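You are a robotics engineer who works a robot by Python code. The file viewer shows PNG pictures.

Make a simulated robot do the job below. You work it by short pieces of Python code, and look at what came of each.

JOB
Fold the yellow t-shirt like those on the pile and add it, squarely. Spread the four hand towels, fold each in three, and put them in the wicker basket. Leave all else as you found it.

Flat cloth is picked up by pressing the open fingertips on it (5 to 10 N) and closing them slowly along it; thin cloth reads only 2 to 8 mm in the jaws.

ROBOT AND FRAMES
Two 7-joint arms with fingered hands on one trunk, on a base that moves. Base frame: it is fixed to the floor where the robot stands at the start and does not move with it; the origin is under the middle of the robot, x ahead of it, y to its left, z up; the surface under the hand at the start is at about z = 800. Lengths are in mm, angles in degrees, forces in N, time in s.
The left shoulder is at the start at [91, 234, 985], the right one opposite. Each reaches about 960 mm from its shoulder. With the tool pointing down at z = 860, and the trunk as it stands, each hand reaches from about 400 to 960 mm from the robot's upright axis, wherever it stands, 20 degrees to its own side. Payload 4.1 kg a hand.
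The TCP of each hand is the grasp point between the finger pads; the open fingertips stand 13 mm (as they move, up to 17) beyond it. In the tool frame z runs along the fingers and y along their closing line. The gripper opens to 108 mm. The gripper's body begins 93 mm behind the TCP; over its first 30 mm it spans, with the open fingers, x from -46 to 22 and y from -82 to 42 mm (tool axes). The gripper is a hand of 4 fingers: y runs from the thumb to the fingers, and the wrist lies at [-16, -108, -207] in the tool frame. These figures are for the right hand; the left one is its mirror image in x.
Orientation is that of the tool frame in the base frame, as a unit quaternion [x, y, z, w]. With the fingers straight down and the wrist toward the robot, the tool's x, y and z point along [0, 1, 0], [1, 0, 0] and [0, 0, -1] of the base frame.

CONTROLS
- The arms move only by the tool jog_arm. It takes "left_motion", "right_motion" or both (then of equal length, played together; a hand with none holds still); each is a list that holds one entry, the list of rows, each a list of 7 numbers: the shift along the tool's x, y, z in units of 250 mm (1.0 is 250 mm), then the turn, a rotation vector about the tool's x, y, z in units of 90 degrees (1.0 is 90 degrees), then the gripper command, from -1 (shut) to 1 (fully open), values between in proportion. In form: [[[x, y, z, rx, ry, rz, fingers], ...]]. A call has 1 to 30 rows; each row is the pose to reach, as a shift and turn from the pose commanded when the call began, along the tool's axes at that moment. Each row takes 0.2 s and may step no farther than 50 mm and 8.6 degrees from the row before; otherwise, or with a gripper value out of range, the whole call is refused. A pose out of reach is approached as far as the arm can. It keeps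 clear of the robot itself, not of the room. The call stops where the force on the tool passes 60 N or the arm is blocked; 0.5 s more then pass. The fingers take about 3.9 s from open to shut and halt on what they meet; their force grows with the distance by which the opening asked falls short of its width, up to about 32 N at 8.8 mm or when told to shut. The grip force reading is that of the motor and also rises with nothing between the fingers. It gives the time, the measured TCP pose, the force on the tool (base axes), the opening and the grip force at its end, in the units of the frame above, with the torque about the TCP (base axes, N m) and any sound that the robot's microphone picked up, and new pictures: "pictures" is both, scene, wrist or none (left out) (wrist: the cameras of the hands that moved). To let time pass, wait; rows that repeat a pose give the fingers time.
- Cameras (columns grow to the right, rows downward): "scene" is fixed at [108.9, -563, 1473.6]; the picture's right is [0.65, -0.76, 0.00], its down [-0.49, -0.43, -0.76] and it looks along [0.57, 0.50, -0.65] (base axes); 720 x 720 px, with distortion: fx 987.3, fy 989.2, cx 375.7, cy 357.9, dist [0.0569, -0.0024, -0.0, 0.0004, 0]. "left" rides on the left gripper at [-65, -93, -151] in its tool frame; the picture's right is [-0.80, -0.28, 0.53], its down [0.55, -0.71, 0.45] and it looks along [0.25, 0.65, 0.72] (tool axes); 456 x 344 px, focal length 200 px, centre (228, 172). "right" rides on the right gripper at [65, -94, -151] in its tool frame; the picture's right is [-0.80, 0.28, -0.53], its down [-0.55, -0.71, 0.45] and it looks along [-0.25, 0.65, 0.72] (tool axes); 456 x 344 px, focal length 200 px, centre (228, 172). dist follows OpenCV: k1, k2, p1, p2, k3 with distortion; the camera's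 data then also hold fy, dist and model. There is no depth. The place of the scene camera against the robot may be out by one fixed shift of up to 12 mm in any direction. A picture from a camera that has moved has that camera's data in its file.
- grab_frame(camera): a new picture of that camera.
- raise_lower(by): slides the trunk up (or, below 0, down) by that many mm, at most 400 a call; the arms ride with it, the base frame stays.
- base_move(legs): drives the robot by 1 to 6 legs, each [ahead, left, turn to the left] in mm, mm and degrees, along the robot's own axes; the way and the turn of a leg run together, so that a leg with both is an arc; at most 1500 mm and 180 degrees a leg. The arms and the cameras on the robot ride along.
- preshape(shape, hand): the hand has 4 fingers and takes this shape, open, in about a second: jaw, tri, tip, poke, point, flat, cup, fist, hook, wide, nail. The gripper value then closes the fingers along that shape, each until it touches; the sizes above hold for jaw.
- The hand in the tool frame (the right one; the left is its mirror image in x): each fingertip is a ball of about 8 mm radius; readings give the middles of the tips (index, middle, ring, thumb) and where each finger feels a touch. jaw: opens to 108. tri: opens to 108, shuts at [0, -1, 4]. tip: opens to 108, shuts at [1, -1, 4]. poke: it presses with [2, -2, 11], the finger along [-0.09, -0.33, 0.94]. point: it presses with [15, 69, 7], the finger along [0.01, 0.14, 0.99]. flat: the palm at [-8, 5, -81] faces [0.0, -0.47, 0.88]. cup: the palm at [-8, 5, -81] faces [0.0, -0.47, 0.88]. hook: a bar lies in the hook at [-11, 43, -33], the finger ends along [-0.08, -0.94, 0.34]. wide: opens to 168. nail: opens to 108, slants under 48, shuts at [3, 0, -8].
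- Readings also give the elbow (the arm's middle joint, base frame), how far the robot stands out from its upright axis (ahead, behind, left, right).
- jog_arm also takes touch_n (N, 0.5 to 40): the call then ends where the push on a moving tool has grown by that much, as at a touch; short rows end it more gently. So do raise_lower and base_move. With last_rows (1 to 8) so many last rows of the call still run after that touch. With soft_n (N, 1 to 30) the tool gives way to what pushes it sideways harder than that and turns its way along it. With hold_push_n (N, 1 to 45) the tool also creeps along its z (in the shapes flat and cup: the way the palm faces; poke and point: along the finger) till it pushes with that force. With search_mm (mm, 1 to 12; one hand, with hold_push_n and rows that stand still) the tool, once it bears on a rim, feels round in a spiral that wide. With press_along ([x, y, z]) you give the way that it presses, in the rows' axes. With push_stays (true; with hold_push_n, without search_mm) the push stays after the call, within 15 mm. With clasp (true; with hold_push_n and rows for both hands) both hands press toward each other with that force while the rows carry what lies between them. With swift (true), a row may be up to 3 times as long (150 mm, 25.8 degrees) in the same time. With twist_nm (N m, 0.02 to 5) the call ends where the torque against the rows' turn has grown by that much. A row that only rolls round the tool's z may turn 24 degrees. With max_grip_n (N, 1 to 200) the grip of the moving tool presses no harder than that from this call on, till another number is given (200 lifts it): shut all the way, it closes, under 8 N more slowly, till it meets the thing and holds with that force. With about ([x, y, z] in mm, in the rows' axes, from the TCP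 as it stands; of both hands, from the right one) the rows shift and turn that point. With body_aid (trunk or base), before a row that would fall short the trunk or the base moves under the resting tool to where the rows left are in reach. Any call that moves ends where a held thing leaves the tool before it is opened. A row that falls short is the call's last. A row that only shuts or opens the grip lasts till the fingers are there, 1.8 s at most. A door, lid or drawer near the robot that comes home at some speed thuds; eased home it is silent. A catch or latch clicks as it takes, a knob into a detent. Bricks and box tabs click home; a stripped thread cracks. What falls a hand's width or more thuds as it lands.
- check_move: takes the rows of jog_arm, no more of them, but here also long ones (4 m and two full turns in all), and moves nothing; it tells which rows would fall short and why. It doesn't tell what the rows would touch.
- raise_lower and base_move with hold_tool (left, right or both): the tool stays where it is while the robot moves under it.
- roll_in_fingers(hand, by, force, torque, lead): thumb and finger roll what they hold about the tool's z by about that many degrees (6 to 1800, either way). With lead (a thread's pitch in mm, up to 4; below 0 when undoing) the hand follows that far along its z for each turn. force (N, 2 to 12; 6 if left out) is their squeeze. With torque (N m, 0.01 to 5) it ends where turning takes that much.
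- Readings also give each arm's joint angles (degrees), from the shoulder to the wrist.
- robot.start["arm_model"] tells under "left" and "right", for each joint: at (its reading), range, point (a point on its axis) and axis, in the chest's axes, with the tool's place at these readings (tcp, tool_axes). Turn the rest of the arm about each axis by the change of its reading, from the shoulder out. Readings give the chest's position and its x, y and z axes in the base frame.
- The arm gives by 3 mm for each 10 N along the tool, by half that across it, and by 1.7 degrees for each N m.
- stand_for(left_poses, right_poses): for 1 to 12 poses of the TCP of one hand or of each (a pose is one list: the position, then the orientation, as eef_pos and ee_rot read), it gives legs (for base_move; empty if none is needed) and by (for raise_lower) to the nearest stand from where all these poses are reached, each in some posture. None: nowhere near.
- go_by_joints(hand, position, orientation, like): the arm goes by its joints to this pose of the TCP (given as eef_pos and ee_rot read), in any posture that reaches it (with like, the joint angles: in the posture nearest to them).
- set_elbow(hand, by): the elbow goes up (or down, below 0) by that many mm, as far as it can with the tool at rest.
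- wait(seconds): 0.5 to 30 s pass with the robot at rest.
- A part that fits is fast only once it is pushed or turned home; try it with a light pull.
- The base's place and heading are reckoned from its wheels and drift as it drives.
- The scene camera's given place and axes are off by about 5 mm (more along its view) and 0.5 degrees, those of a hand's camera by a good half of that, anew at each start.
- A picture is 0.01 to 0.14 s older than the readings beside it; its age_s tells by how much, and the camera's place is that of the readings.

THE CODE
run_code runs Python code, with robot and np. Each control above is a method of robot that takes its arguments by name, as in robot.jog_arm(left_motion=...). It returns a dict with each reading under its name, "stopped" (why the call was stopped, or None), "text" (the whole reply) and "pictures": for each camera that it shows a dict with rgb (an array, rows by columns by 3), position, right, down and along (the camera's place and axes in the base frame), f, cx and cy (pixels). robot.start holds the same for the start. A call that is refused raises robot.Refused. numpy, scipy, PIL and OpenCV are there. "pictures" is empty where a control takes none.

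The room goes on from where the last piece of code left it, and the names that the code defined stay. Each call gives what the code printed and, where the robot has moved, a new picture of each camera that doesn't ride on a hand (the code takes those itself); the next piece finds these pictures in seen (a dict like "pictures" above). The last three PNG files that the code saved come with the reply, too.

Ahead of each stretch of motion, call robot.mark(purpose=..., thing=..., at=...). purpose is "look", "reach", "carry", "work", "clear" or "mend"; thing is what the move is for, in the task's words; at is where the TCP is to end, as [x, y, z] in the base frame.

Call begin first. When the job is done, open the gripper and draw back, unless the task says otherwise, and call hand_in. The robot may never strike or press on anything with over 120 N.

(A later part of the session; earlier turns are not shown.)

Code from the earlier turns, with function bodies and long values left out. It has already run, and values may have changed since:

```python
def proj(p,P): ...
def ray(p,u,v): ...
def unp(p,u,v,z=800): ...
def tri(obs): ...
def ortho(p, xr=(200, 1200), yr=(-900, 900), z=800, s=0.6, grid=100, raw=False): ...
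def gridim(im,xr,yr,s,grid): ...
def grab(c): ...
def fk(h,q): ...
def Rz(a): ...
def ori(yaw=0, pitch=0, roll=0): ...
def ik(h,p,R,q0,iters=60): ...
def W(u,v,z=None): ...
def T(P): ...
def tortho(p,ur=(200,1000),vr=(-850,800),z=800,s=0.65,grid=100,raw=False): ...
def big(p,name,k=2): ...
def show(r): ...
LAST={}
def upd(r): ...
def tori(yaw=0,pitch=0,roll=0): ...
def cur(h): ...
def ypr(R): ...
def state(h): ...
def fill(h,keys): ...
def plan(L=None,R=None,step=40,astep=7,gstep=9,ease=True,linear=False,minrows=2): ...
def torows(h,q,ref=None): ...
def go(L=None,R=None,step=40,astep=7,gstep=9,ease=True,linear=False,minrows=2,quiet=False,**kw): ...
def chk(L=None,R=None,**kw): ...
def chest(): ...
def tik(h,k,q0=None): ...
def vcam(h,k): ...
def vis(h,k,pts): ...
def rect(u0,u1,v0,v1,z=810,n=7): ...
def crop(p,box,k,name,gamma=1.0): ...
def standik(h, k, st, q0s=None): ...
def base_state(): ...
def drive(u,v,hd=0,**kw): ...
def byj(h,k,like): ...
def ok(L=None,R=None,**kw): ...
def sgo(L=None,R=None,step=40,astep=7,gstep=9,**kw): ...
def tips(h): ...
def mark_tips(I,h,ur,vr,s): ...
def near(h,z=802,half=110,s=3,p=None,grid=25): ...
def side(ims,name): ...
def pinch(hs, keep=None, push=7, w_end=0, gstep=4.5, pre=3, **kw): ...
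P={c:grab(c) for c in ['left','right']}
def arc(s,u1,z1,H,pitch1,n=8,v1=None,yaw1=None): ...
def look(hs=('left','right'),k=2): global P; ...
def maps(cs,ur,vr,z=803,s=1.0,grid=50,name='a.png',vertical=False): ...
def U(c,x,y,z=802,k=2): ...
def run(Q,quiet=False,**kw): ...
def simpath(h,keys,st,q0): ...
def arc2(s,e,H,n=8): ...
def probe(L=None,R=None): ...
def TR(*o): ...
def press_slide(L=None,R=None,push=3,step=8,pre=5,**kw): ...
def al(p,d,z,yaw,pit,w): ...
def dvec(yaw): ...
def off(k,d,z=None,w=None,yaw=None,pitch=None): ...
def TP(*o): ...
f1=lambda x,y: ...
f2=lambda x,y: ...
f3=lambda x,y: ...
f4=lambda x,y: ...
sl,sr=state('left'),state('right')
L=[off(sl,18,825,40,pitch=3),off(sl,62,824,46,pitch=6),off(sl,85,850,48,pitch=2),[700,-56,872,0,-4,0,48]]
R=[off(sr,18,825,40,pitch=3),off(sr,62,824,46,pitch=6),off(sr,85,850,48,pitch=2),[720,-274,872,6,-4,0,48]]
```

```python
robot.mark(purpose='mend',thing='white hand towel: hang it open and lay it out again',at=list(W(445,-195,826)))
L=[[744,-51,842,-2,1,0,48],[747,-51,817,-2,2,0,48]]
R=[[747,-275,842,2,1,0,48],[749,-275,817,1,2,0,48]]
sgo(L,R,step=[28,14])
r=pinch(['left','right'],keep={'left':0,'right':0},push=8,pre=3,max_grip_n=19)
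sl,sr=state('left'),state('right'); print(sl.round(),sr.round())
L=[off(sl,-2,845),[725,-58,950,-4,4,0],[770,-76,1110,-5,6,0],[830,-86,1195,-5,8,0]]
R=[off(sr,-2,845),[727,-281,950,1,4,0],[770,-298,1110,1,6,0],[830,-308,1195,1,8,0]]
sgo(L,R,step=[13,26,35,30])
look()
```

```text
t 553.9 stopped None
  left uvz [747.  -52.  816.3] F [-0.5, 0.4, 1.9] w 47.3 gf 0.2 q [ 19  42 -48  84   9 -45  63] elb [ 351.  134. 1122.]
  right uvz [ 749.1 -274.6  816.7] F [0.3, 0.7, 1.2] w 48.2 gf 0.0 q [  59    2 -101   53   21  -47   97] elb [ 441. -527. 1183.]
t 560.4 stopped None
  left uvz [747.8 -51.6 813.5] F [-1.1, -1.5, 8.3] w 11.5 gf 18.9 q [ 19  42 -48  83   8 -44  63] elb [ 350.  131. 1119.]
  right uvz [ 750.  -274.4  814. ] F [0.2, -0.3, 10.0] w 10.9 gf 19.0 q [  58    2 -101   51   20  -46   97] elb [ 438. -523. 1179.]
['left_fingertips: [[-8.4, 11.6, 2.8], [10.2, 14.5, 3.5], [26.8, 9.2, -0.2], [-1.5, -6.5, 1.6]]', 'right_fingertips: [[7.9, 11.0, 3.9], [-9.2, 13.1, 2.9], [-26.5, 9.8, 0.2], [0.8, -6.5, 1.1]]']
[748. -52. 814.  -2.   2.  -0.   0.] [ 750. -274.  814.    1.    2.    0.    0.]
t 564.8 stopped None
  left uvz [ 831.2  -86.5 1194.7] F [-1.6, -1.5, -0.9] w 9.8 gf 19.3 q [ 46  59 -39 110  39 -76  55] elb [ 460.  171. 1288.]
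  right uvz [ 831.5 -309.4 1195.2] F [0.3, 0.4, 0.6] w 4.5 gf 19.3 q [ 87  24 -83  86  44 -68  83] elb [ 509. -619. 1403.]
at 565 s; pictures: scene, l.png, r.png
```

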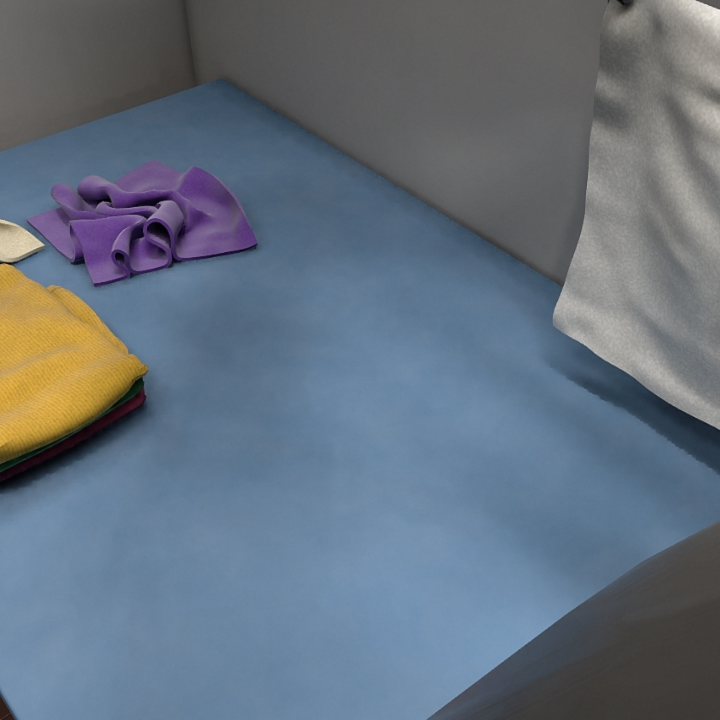

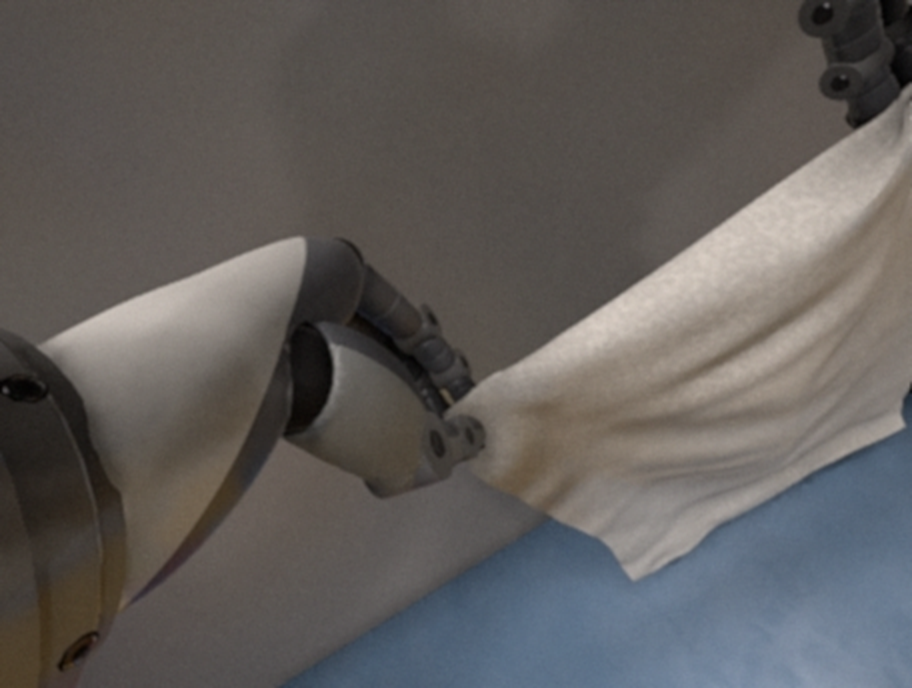

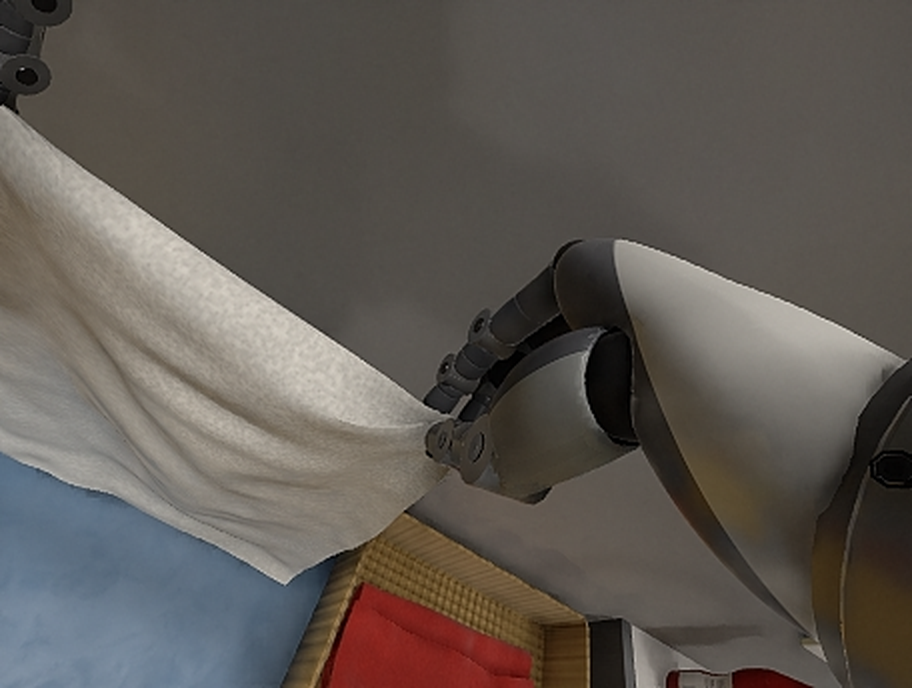

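```python
robot.mark(purpose='work',thing='white hand towel: lay it out flat',at=list(W(450,-195,826)))
L=[[862,-85,1178,-5,8,0],[832,-85,1150,-5,8,0],[778,-85,1115,-5,8,0],[598,-85,965,-5,8,0],[490,-85,860,-5,8,0],[450,-85,827,-4,8,0]]
R=[[862,-306,1178,1,8,0],[832,-306,1150,1,8,0],[778,-306,1115,1,8,0],[598,-306,965,1,8,0],[490,-306,860,1,8,0],[450,-306,827,1,8,0]]
sgo(L,R,step=[22,24,30,35,30,18])
look()
maps(['scene','left','right'],(380,880),(-400,-20),s=1.3,z=803)
```

```text
t 570.0 stopped None
  left uvz [449.2 -86.1 827.3] F [0.8, -1.3, 0.3] w 9.5 gf 19.5 q [-17  46 -52 116 -36 -53  84] elb [ 124.  193. 1123.]
  right uvz [ 449.9 -305.1  826.8] F [-0.8, 1.5, 0.4] w 4.2 gf 19.2 q [  45   17 -116  105  -10  -90  120] elb [ 375. -638. 1124.]
at 570 s; pictures: scene, l.png, r.png, a.png
```

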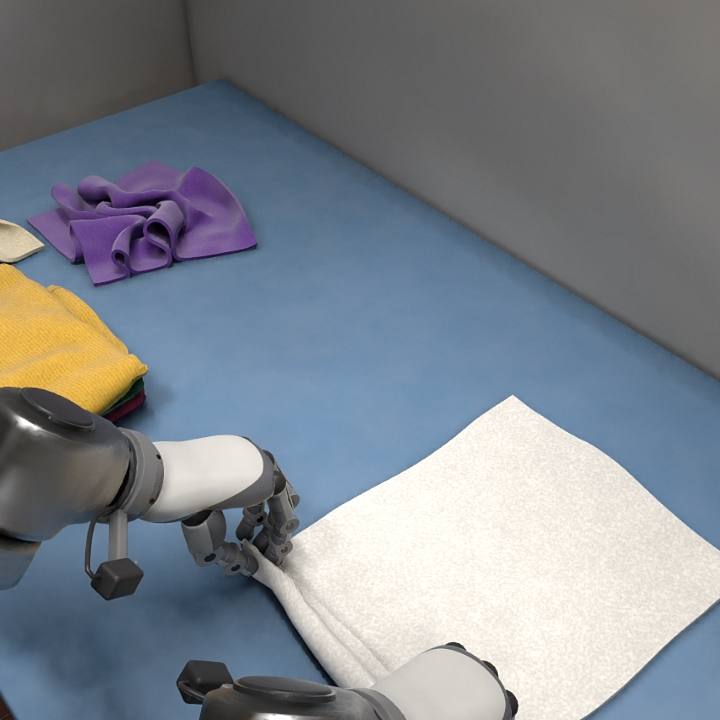

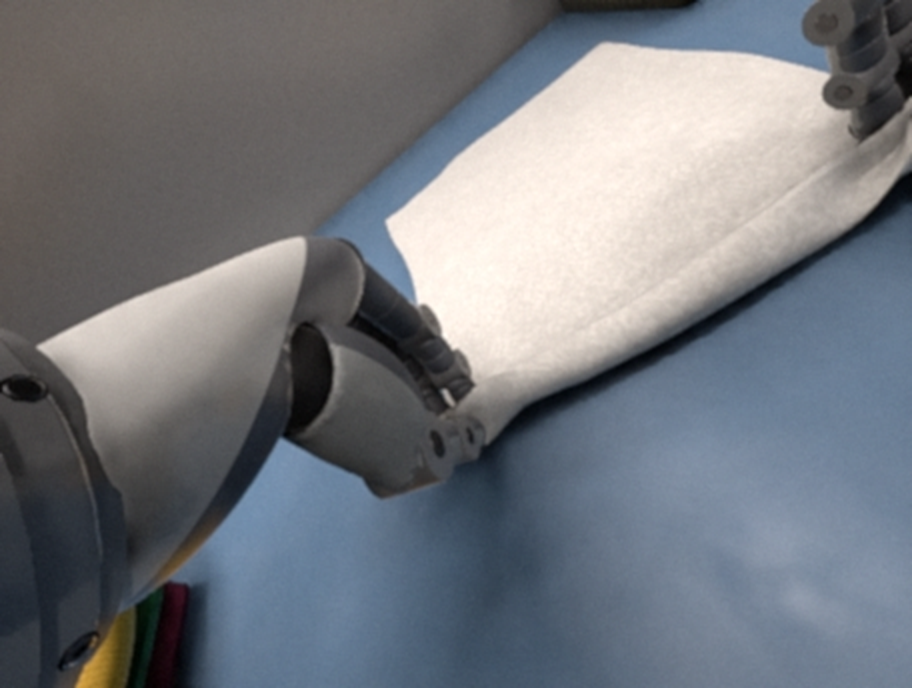

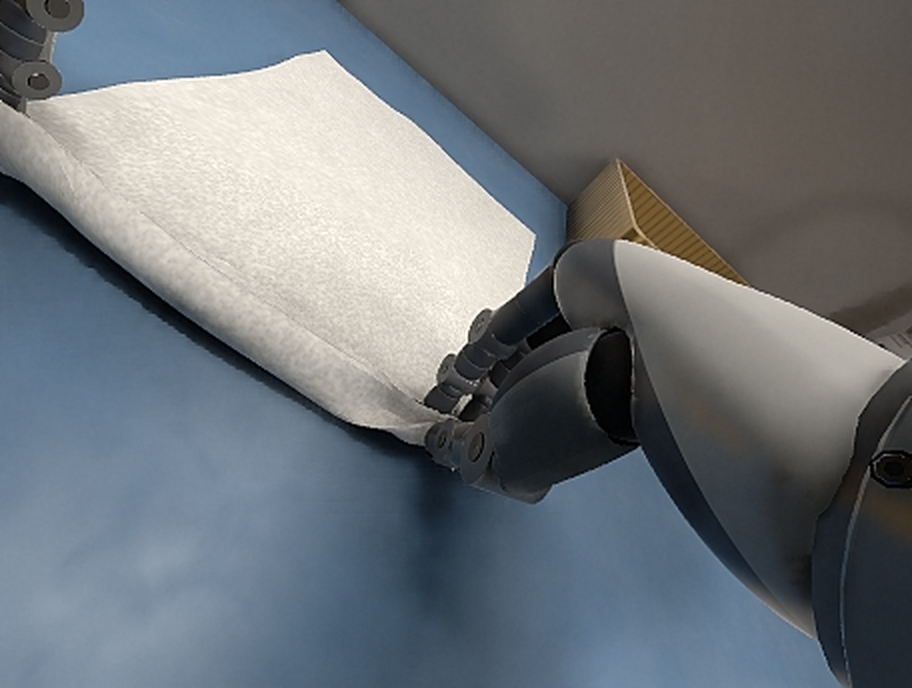

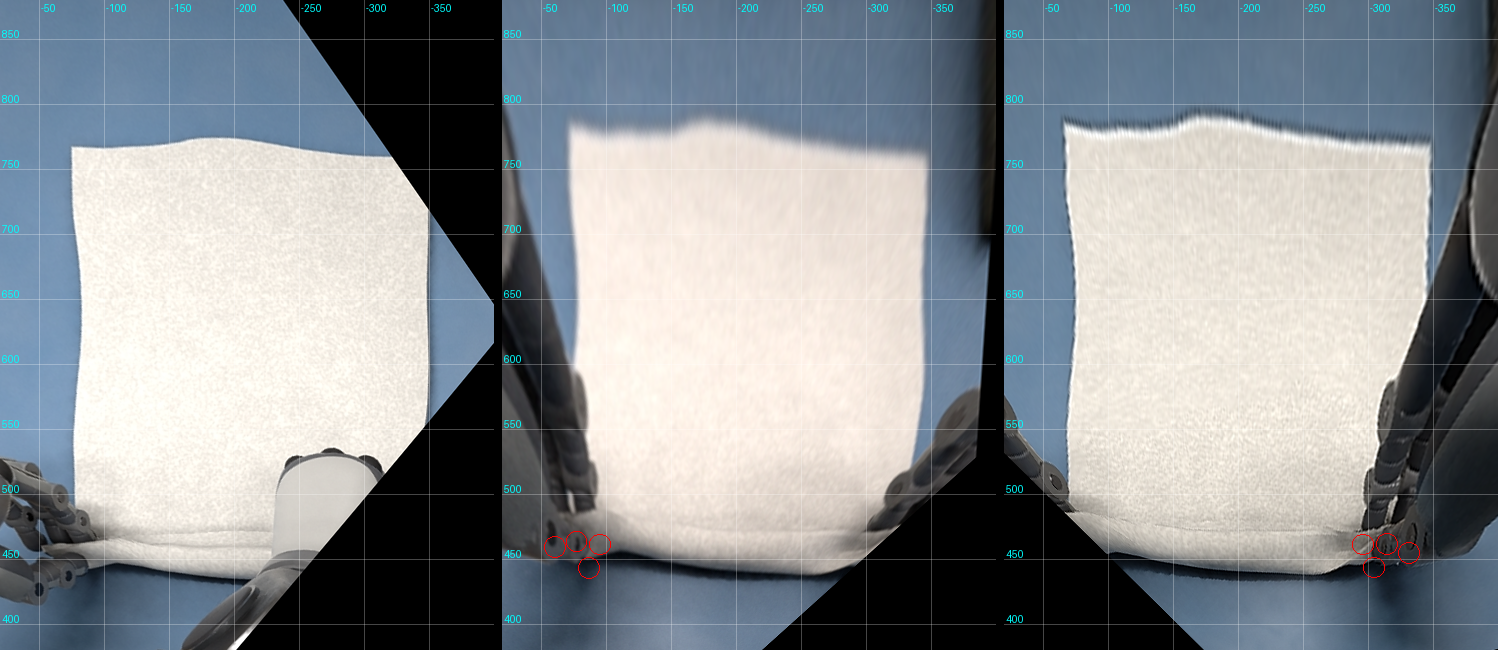

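```python
robot.mark(purpose='work',thing='white hand towel: brush the hem flat',at=list(W(360,-195,825)))
L=[[455,-88,834,-4,1,0,40],[466,-100,834,-8,-11,0,44],[465,-104,825,-8,-12,0,44],[420,-104,825,-10,-12,0,44],[358,-104,825,-14,-12,0,44],[365,-98,860,-16,-9,0,44],[405,-92,872,-14,-5,0,44]]
R=[[455,-305,834,1,1,0,40],[466,-300,834,3,-11,0,44],[465,-297,825,3,-12,0,44],[420,-297,825,5,-12,0,44],[352,-297,825,10,-12,0,44],[359,-300,860,12,-9,0,44],[398,-304,872,10,-5,0,44]]
sgo(L,R,step=[15,15,12,15,18,22,25],gstep=8,astep=6)
look()
maps(['scene','left','right'],(330,830),(-400,-20),s=1.3,z=803)
```

```text
t 574.9 stopped None
  left uvz [405.3 -92.6 872.1] F [-0.8, -1.4, 1.1] w 43.7 gf 0.0 q [-12  56 -58 132 -16 -62  70] elb [ 162.  232. 1163.]
  right uvz [ 398.2 -303.7  871.9] F [0.6, 1.9, -0.3] w 43.1 gf 0.1 q [  50   20 -114  120    3  -89  112] elb [ 398. -655. 1153.]
at 575 s; pictures: scene, l.png, r.png, a.png
```

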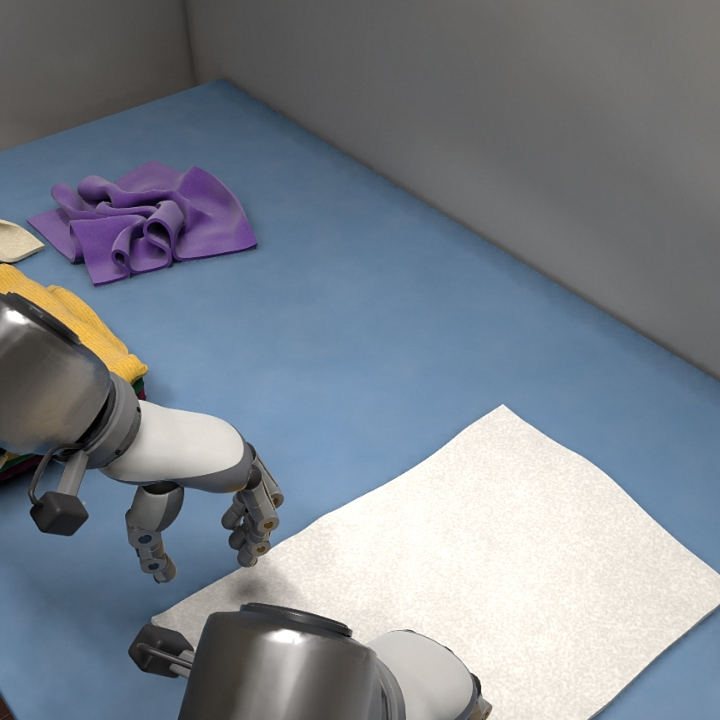

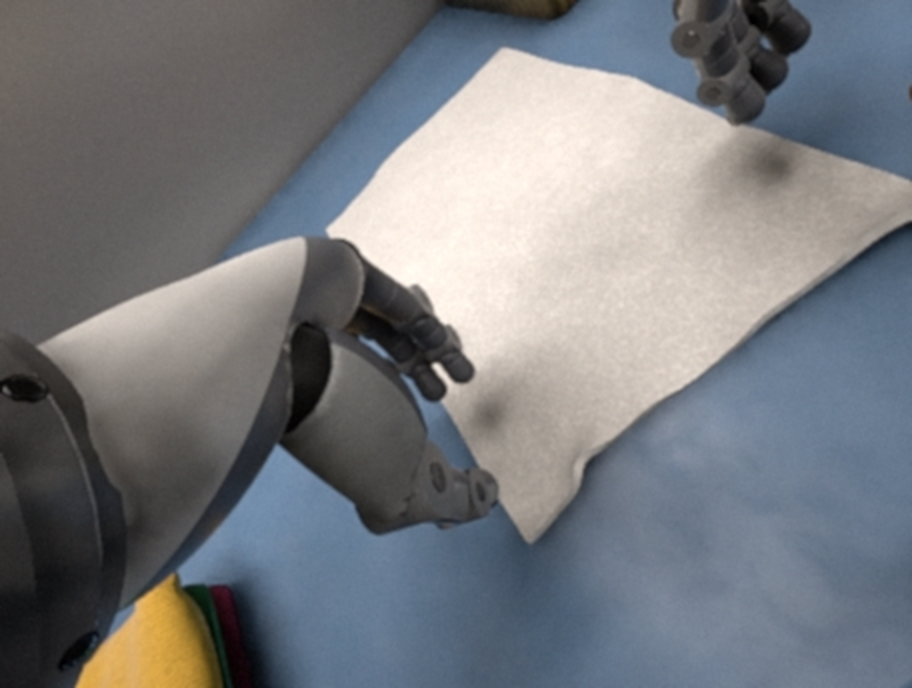

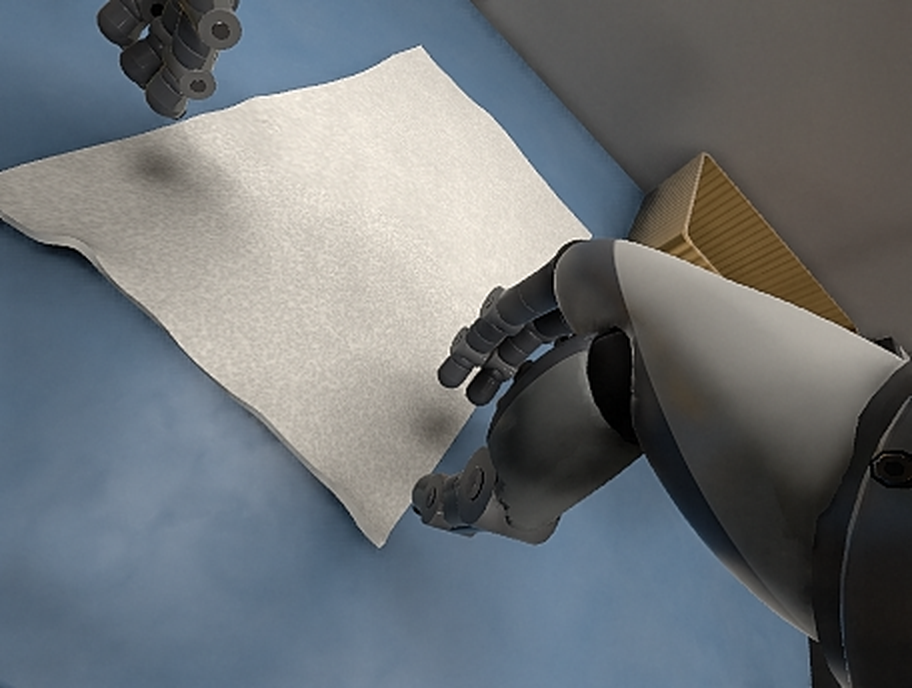

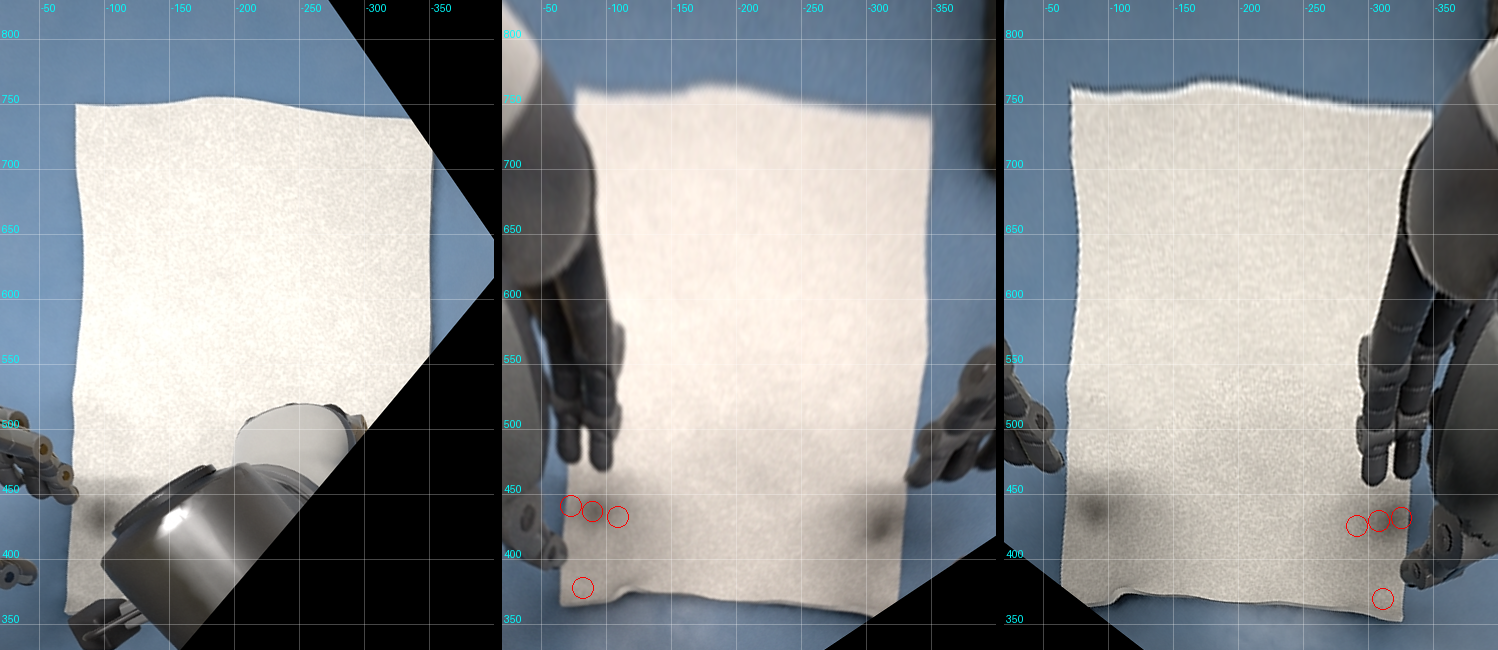

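```python
robot.mark(purpose='work',thing='white hand towel: fold the near third over',at=list(W(544,-207,834)))
L=[[401,-91,840,-8,1,0,46],[400,-91,817,-5,2,0,46]]
R=[[393,-301,840,3,1,0,46],[391,-301,817,-1,2,0,46]]
sgo(L,R,step=[25,14])
r=pinch(['left','right'],keep={'left':0.8,'right':0.8},push=8,pre=3,max_grip_n=18)
sl,sr=state('left'),state('right'); print(sl.round(),sr.round())
if min(LAST['left_grip_width'],LAST['right_grip_width'])>6:
    L=arc2(sl,[549,-99,834,-4,-14,0],42); R=arc2(sr,[538,-313,834,-1,-14,0],42)
    sgo(L,R,step=18)
look()
maps(['scene','left','right'],(430,800),(-400,-20),s=1.4,z=808)
```

```text
t 576.1 stopped None
  left uvz [399.8 -91.2 817. ] F [0.6, -0.4, 1.8] w 45.4 gf 0.0 q [-20  47 -55 118 -33 -55  81] elb [ 107.  196. 1130.]
  right uvz [ 391.2 -299.7  817. ] F [-0.7, -1.1, 1.3] w 44.8 gf 0.1 q [  41   16 -117  108   -7  -93  121] elb [ 355. -632. 1105.]
t 579.8 stopped None
  left uvz [415.7 -93.2 813.8] F [-3.7, -1.5, 8.8] w 10.1 gf 18.0 q [-18  46 -54 117 -31 -54  80] elb [ 118.  193. 1124.]
  right uvz [ 407.4 -300.4  813.6] F [-2.2, 0.9, 8.0] w 13.7 gf 17.8 q [  42   16 -116  106   -6  -91  121] elb [ 359. -633. 1109.]
['left_fingertips: [[-8.4, 11.3, 3.8], [9.9, 11.1, 3.3], [26.3, 8.0, 0.0], [-1.6, -5.6, 0.0]]', 'right_fingertips: [[7.8, 11.2, 2.7], [-8.6, 13.1, 2.6], [-27.6, 8.6, 0.0], [2.1, -5.7, 0.0]]']
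[416. -93. 814.  -5.   2.  -0.   0.] [ 407. -300.  814.   -1.    2.    0.    0.]
t 582.6 stopped None
  left uvz [549.4 -98.2 834.6] F [-1.1, -0.6, 1.7] w 4.5 gf 17.6 q [  8  48 -52 115  13 -69  65] elb [ 279.  177. 1124.]
  right uvz [ 538.  -313.9  835.7] F [-0.2, 1.6, -1.8] w 5.0 gf 17.7 q [  53   20 -100   99   24  -74  103] elb [ 419. -645. 1173.]
at 583 s; pictures: scene, l.png, r.png, a.png
```

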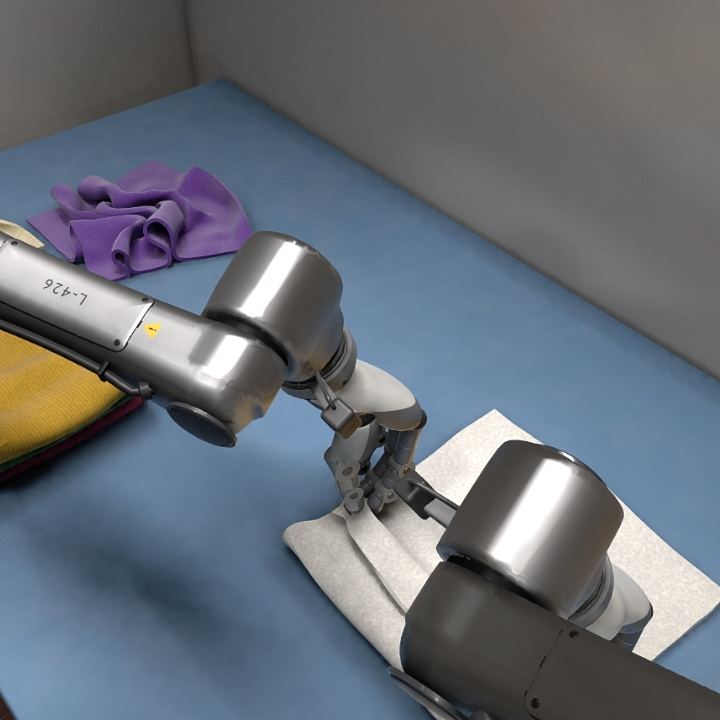

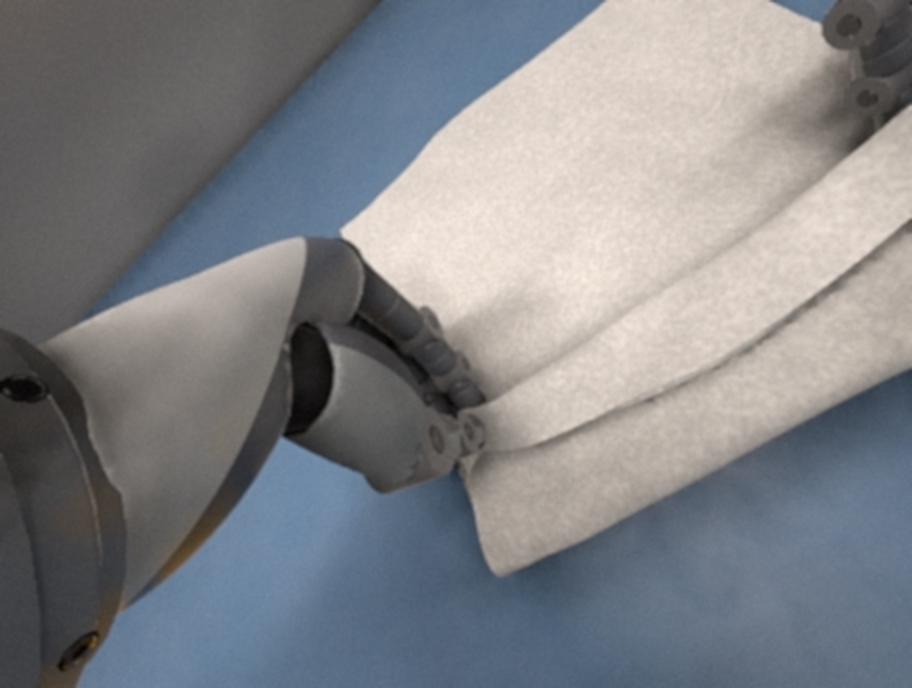

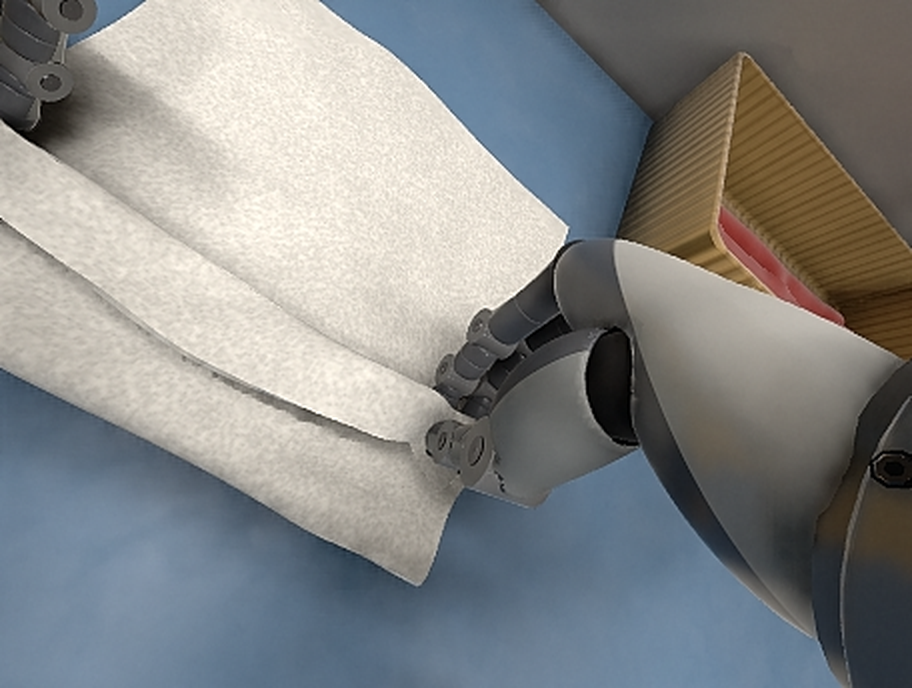

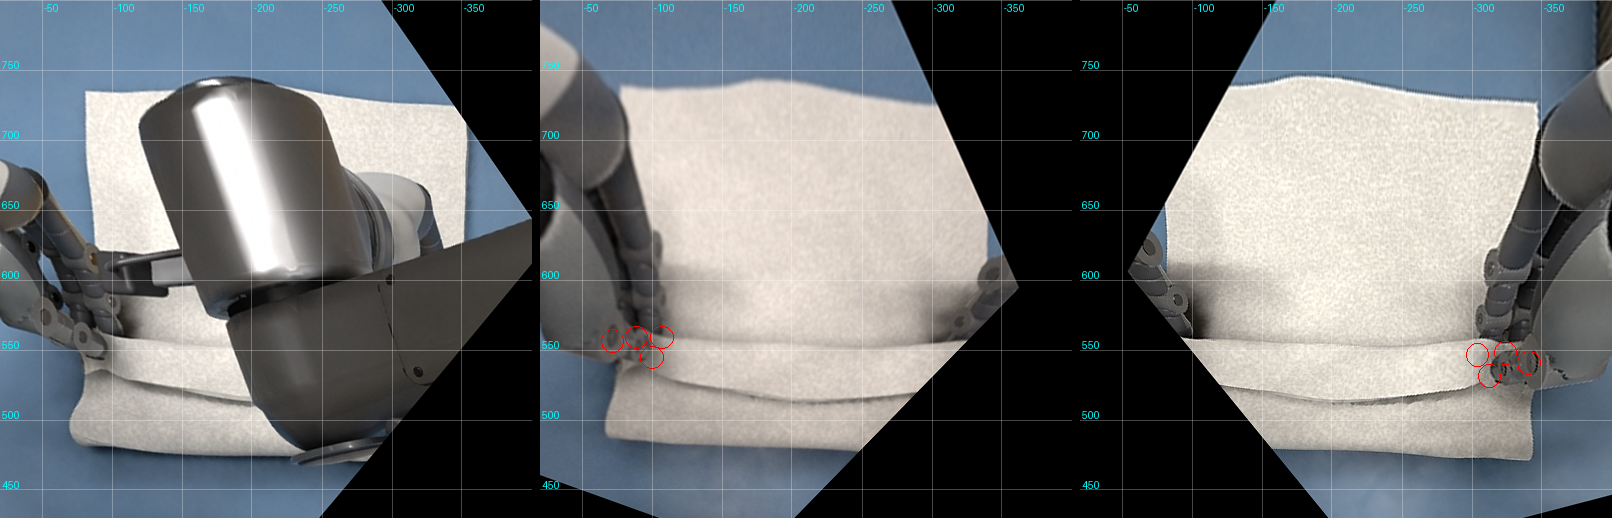

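```python
robot.mark(purpose='work',thing='white hand towel: brush the hem flat',at=list(W(625,-207,832)))
L=[[549,-99,839,-4,0,0,42],[546,-101,832.5,-4,10,0,44],[585,-102,832,-4,11,0,44],[628,-103,832,-4,11,0,44],[655,-103,858,-4,4,0,46],[680,-102,872,-4,-5,0,48]]
R=[[539,-313,839,-1,0,0,42],[538,-311,832.5,-1,10,0,44],[576,-311,832,-1,11,0,44],[618,-312,832,-1,11,0,44],[645,-316,858,0,4,0,46],[670,-322,872,1,-5,0,48]]
sgo(L,R,step=[15,12,15,15,22,25],gstep=8,astep=6)
look()
maps(['scene','left','right'],(430,800),(-400,-20),s=1.4,z=803)
```

```text
t 586.5 stopped None
  left uvz [ 680.3 -101.9  871.6] F [-1.5, -2.2, 0.6] w 47.0 gf 0.0 q [ 19  46 -51 104  14 -63  64] elb [ 348.  156. 1138.]
  right uvz [ 671.  -321.7  872.1] F [0.7, 0.7, 0.6] w 46.8 gf 0.1 q [ 62  19 -99  87  25 -62  99] elb [ 456. -630. 1223.]
at 586 s; pictures: scene, l.png, r.png, a.png
```

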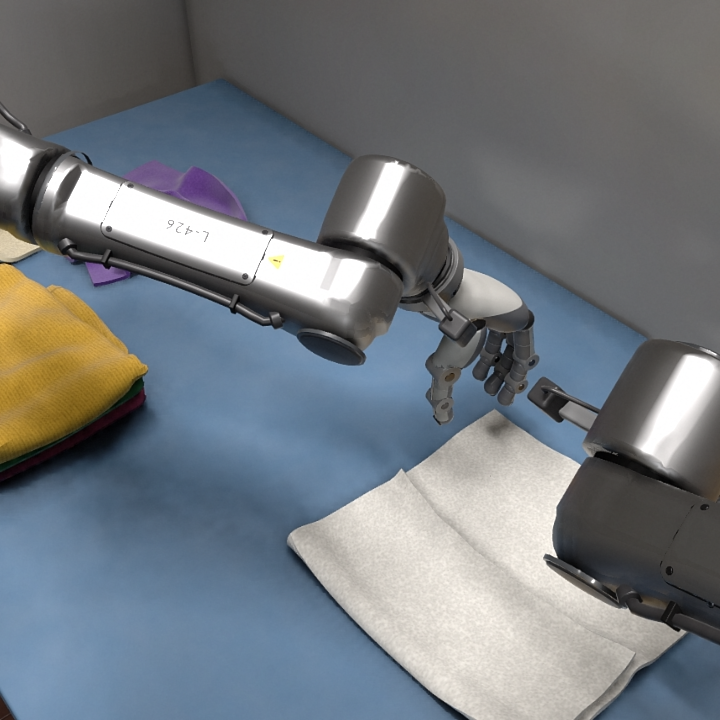

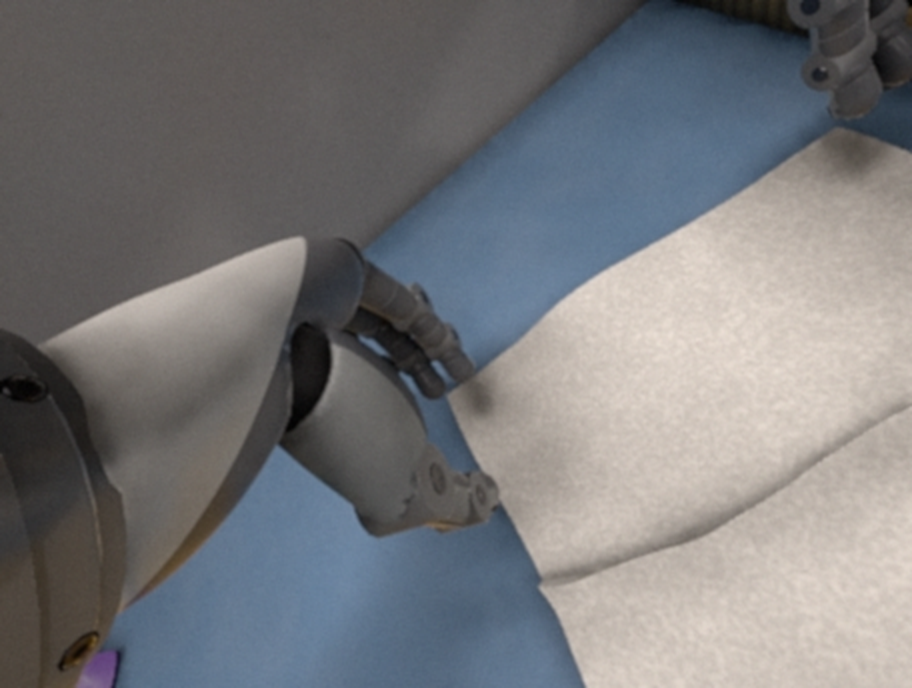

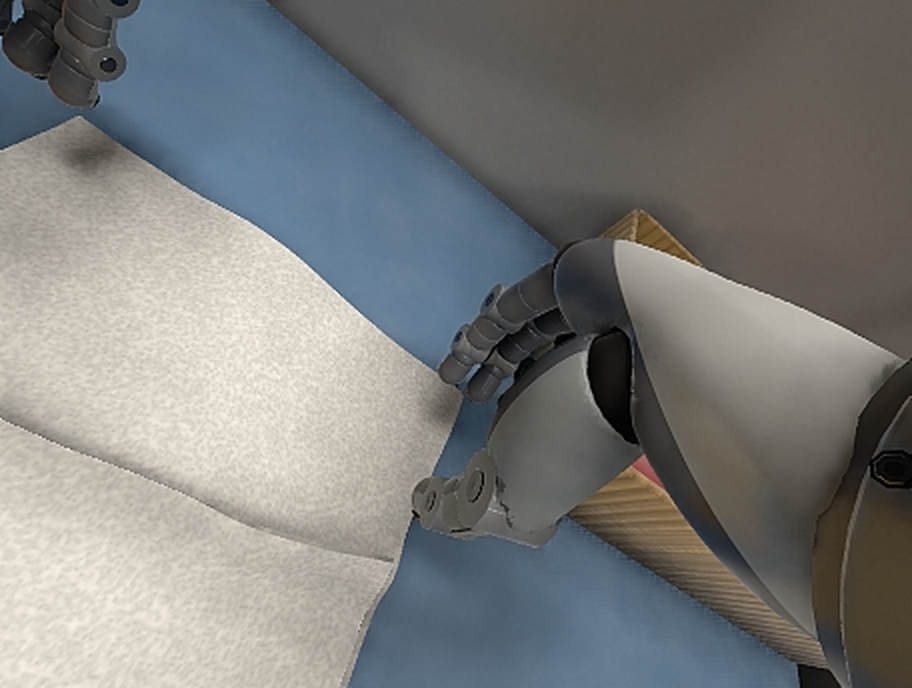

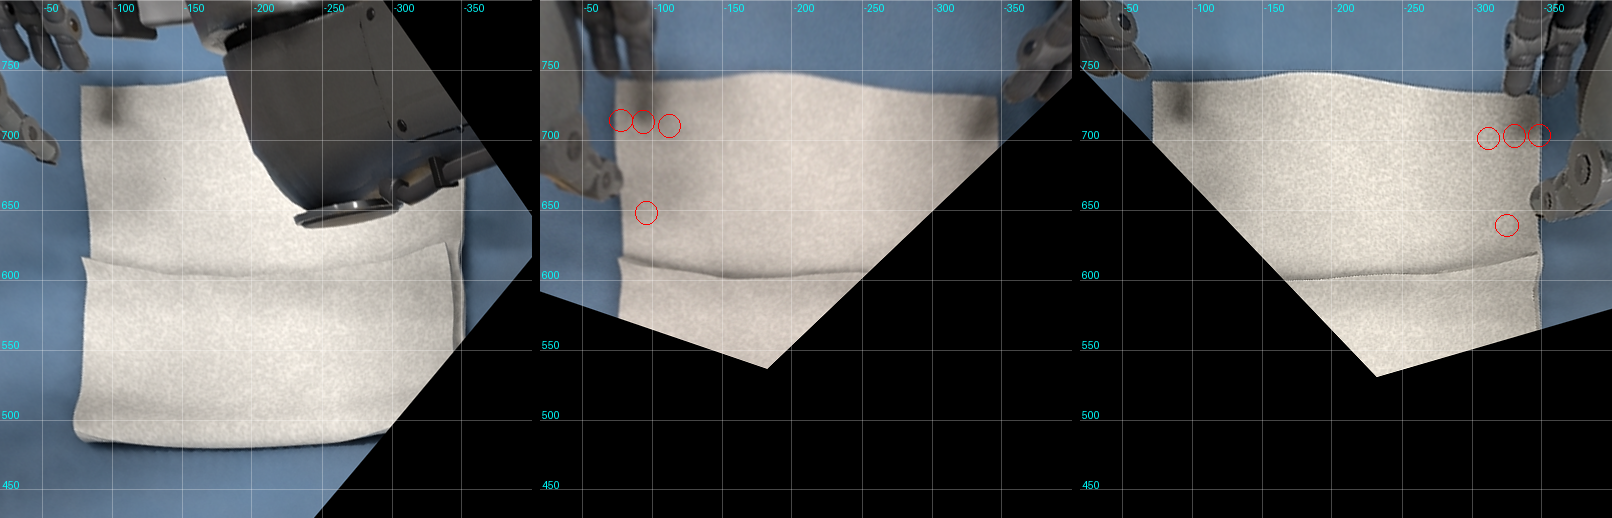

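```python
robot.mark(purpose='work',thing='white hand towel: fold the far third over',at=list(W(570,-210,838)))
L=[[702,-100,842,-2,1,0,46],[706,-100,817,-2,2,0,46]]
R=[[694,-322,842,0,1,0,46],[697,-322,817,-1,2,0,46]]
sgo(L,R,step=[25,14])
r=pinch(['left','right'],keep={'left':-0.3,'right':0.3},push=8,pre=3,max_grip_n=19)
sl,sr=state('left'),state('right'); print(sl.round(),sr.round())
look()
maps(['scene','left','right'],(430,800),(-400,-20),s=1.4,z=806)
```

```text
t 587.9 stopped None
  left uvz [ 706.  -100.4  817. ] F [-0.9, -1.7, 3.1] w 45.9 gf 0.1 q [ 17  40 -51  91   2 -52  69] elb [ 335.  126. 1107.]
  right uvz [ 696.3 -322.4  817.1] F [0.6, -0.3, 2.8] w 45.4 gf 0.1 q [  56   13 -102   72   14  -56  104] elb [ 435. -602. 1181.]
t 594.2 stopped None
  left uvz [ 700.9 -100.1  813.4] F [1.2, -0.6, 7.9] w 9.8 gf 19.4 q [ 16  40 -51  91   0 -51  69] elb [ 330.  125. 1104.]
  right uvz [ 703.  -322.5  814.4] F [-2.2, 1.4, 8.4] w 11.2 gf 19.0 q [  56   13 -101   70   14  -55  104] elb [ 435. -596. 1179.]
['left_fingertips: [[-8.7, 11.1, 2.2], [9.9, 13.6, 2.6], [27.8, 7.7, 0.2], [-1.7, -4.7, 1.7]]', 'right_fingertips: [[8.5, 11.6, 4.1], [-10.6, 12.4, 3.5], [-28.6, 10.1, -0.1], [2.1, -6.6, 1.2]]']
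[ 701. -100.  813.   -2.    2.   -0.    0.] [ 703. -323.  814.   -1.    2.    0.    0.]
at 594 s; pictures: scene, l.png, r.png, a.png
```

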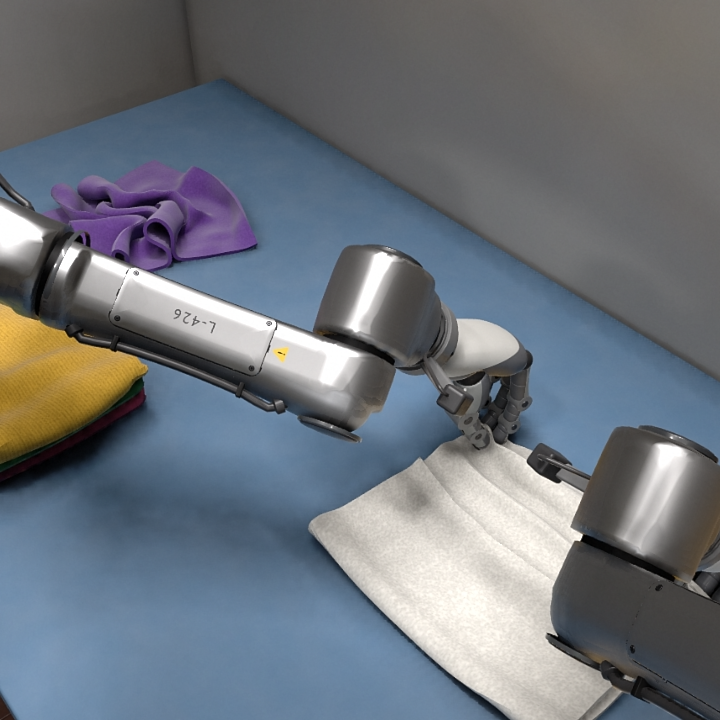

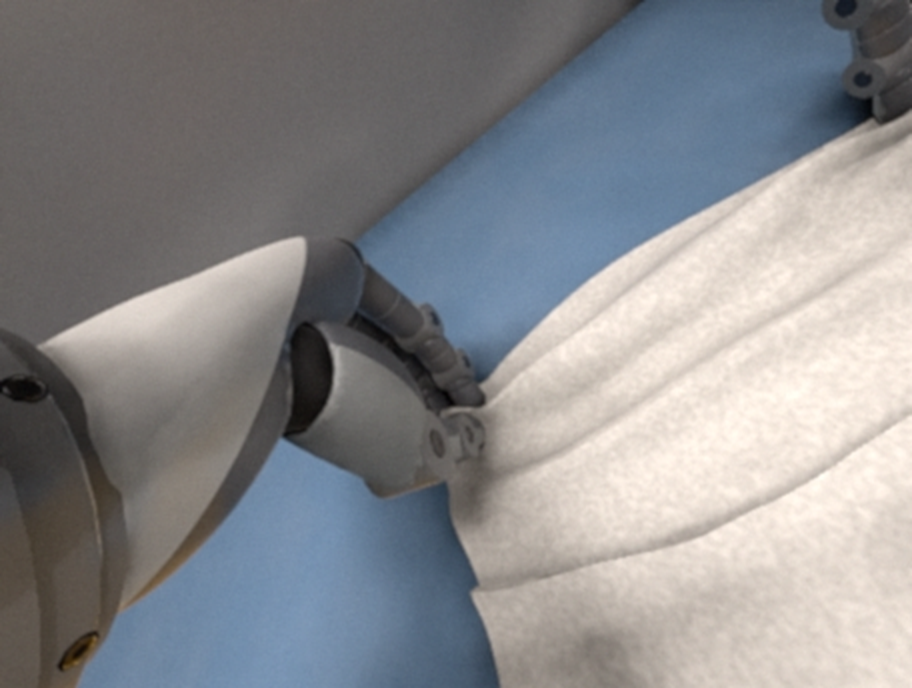

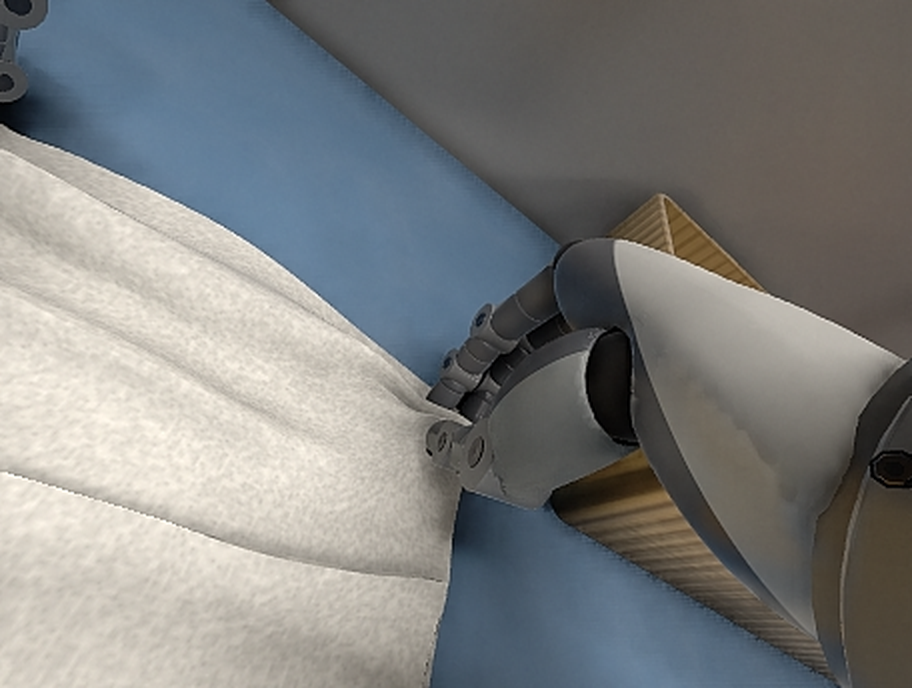

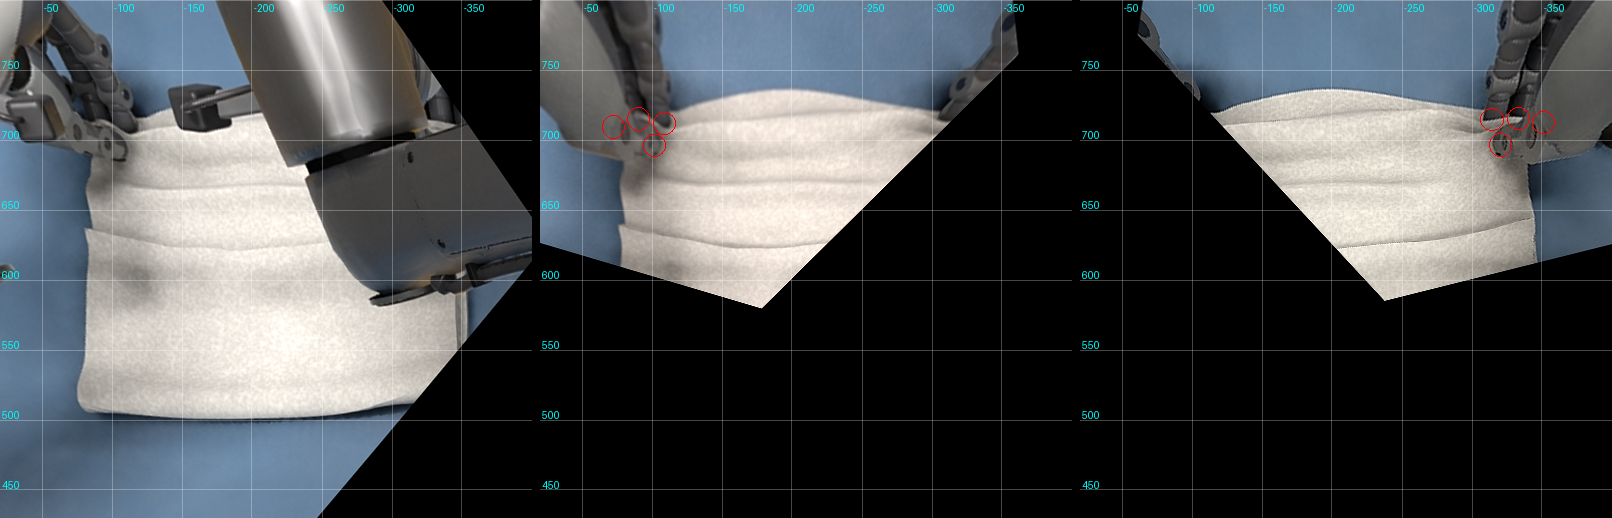

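```python
L=arc2(sl,[579,-102,836,-2,15,0],38); R=arc2(sr,[586,-322,836,0,15,0],38)
sgo(L,R,step=17)
look()
maps(['scene','left','right'],(430,730),(-400,-20),s=1.4,z=812)
```

```text
t 596.9 stopped None
  left uvz [ 578.3 -101.   837.4] F [0.4, -0.7, 0.5] w 7.8 gf 19.1 q [ -5  41 -47 106 -32 -50  82] elb [ 194.  157. 1089.]
  right uvz [ 585.5 -321.4  837.3] F [0.9, 0.7, 1.1] w 9.2 gf 19.6 q [  48   19 -107   92  -12  -77  117] elb [ 394. -645. 1144.]
at 597 s; pictures: scene, l.png, r.png, a.png
```

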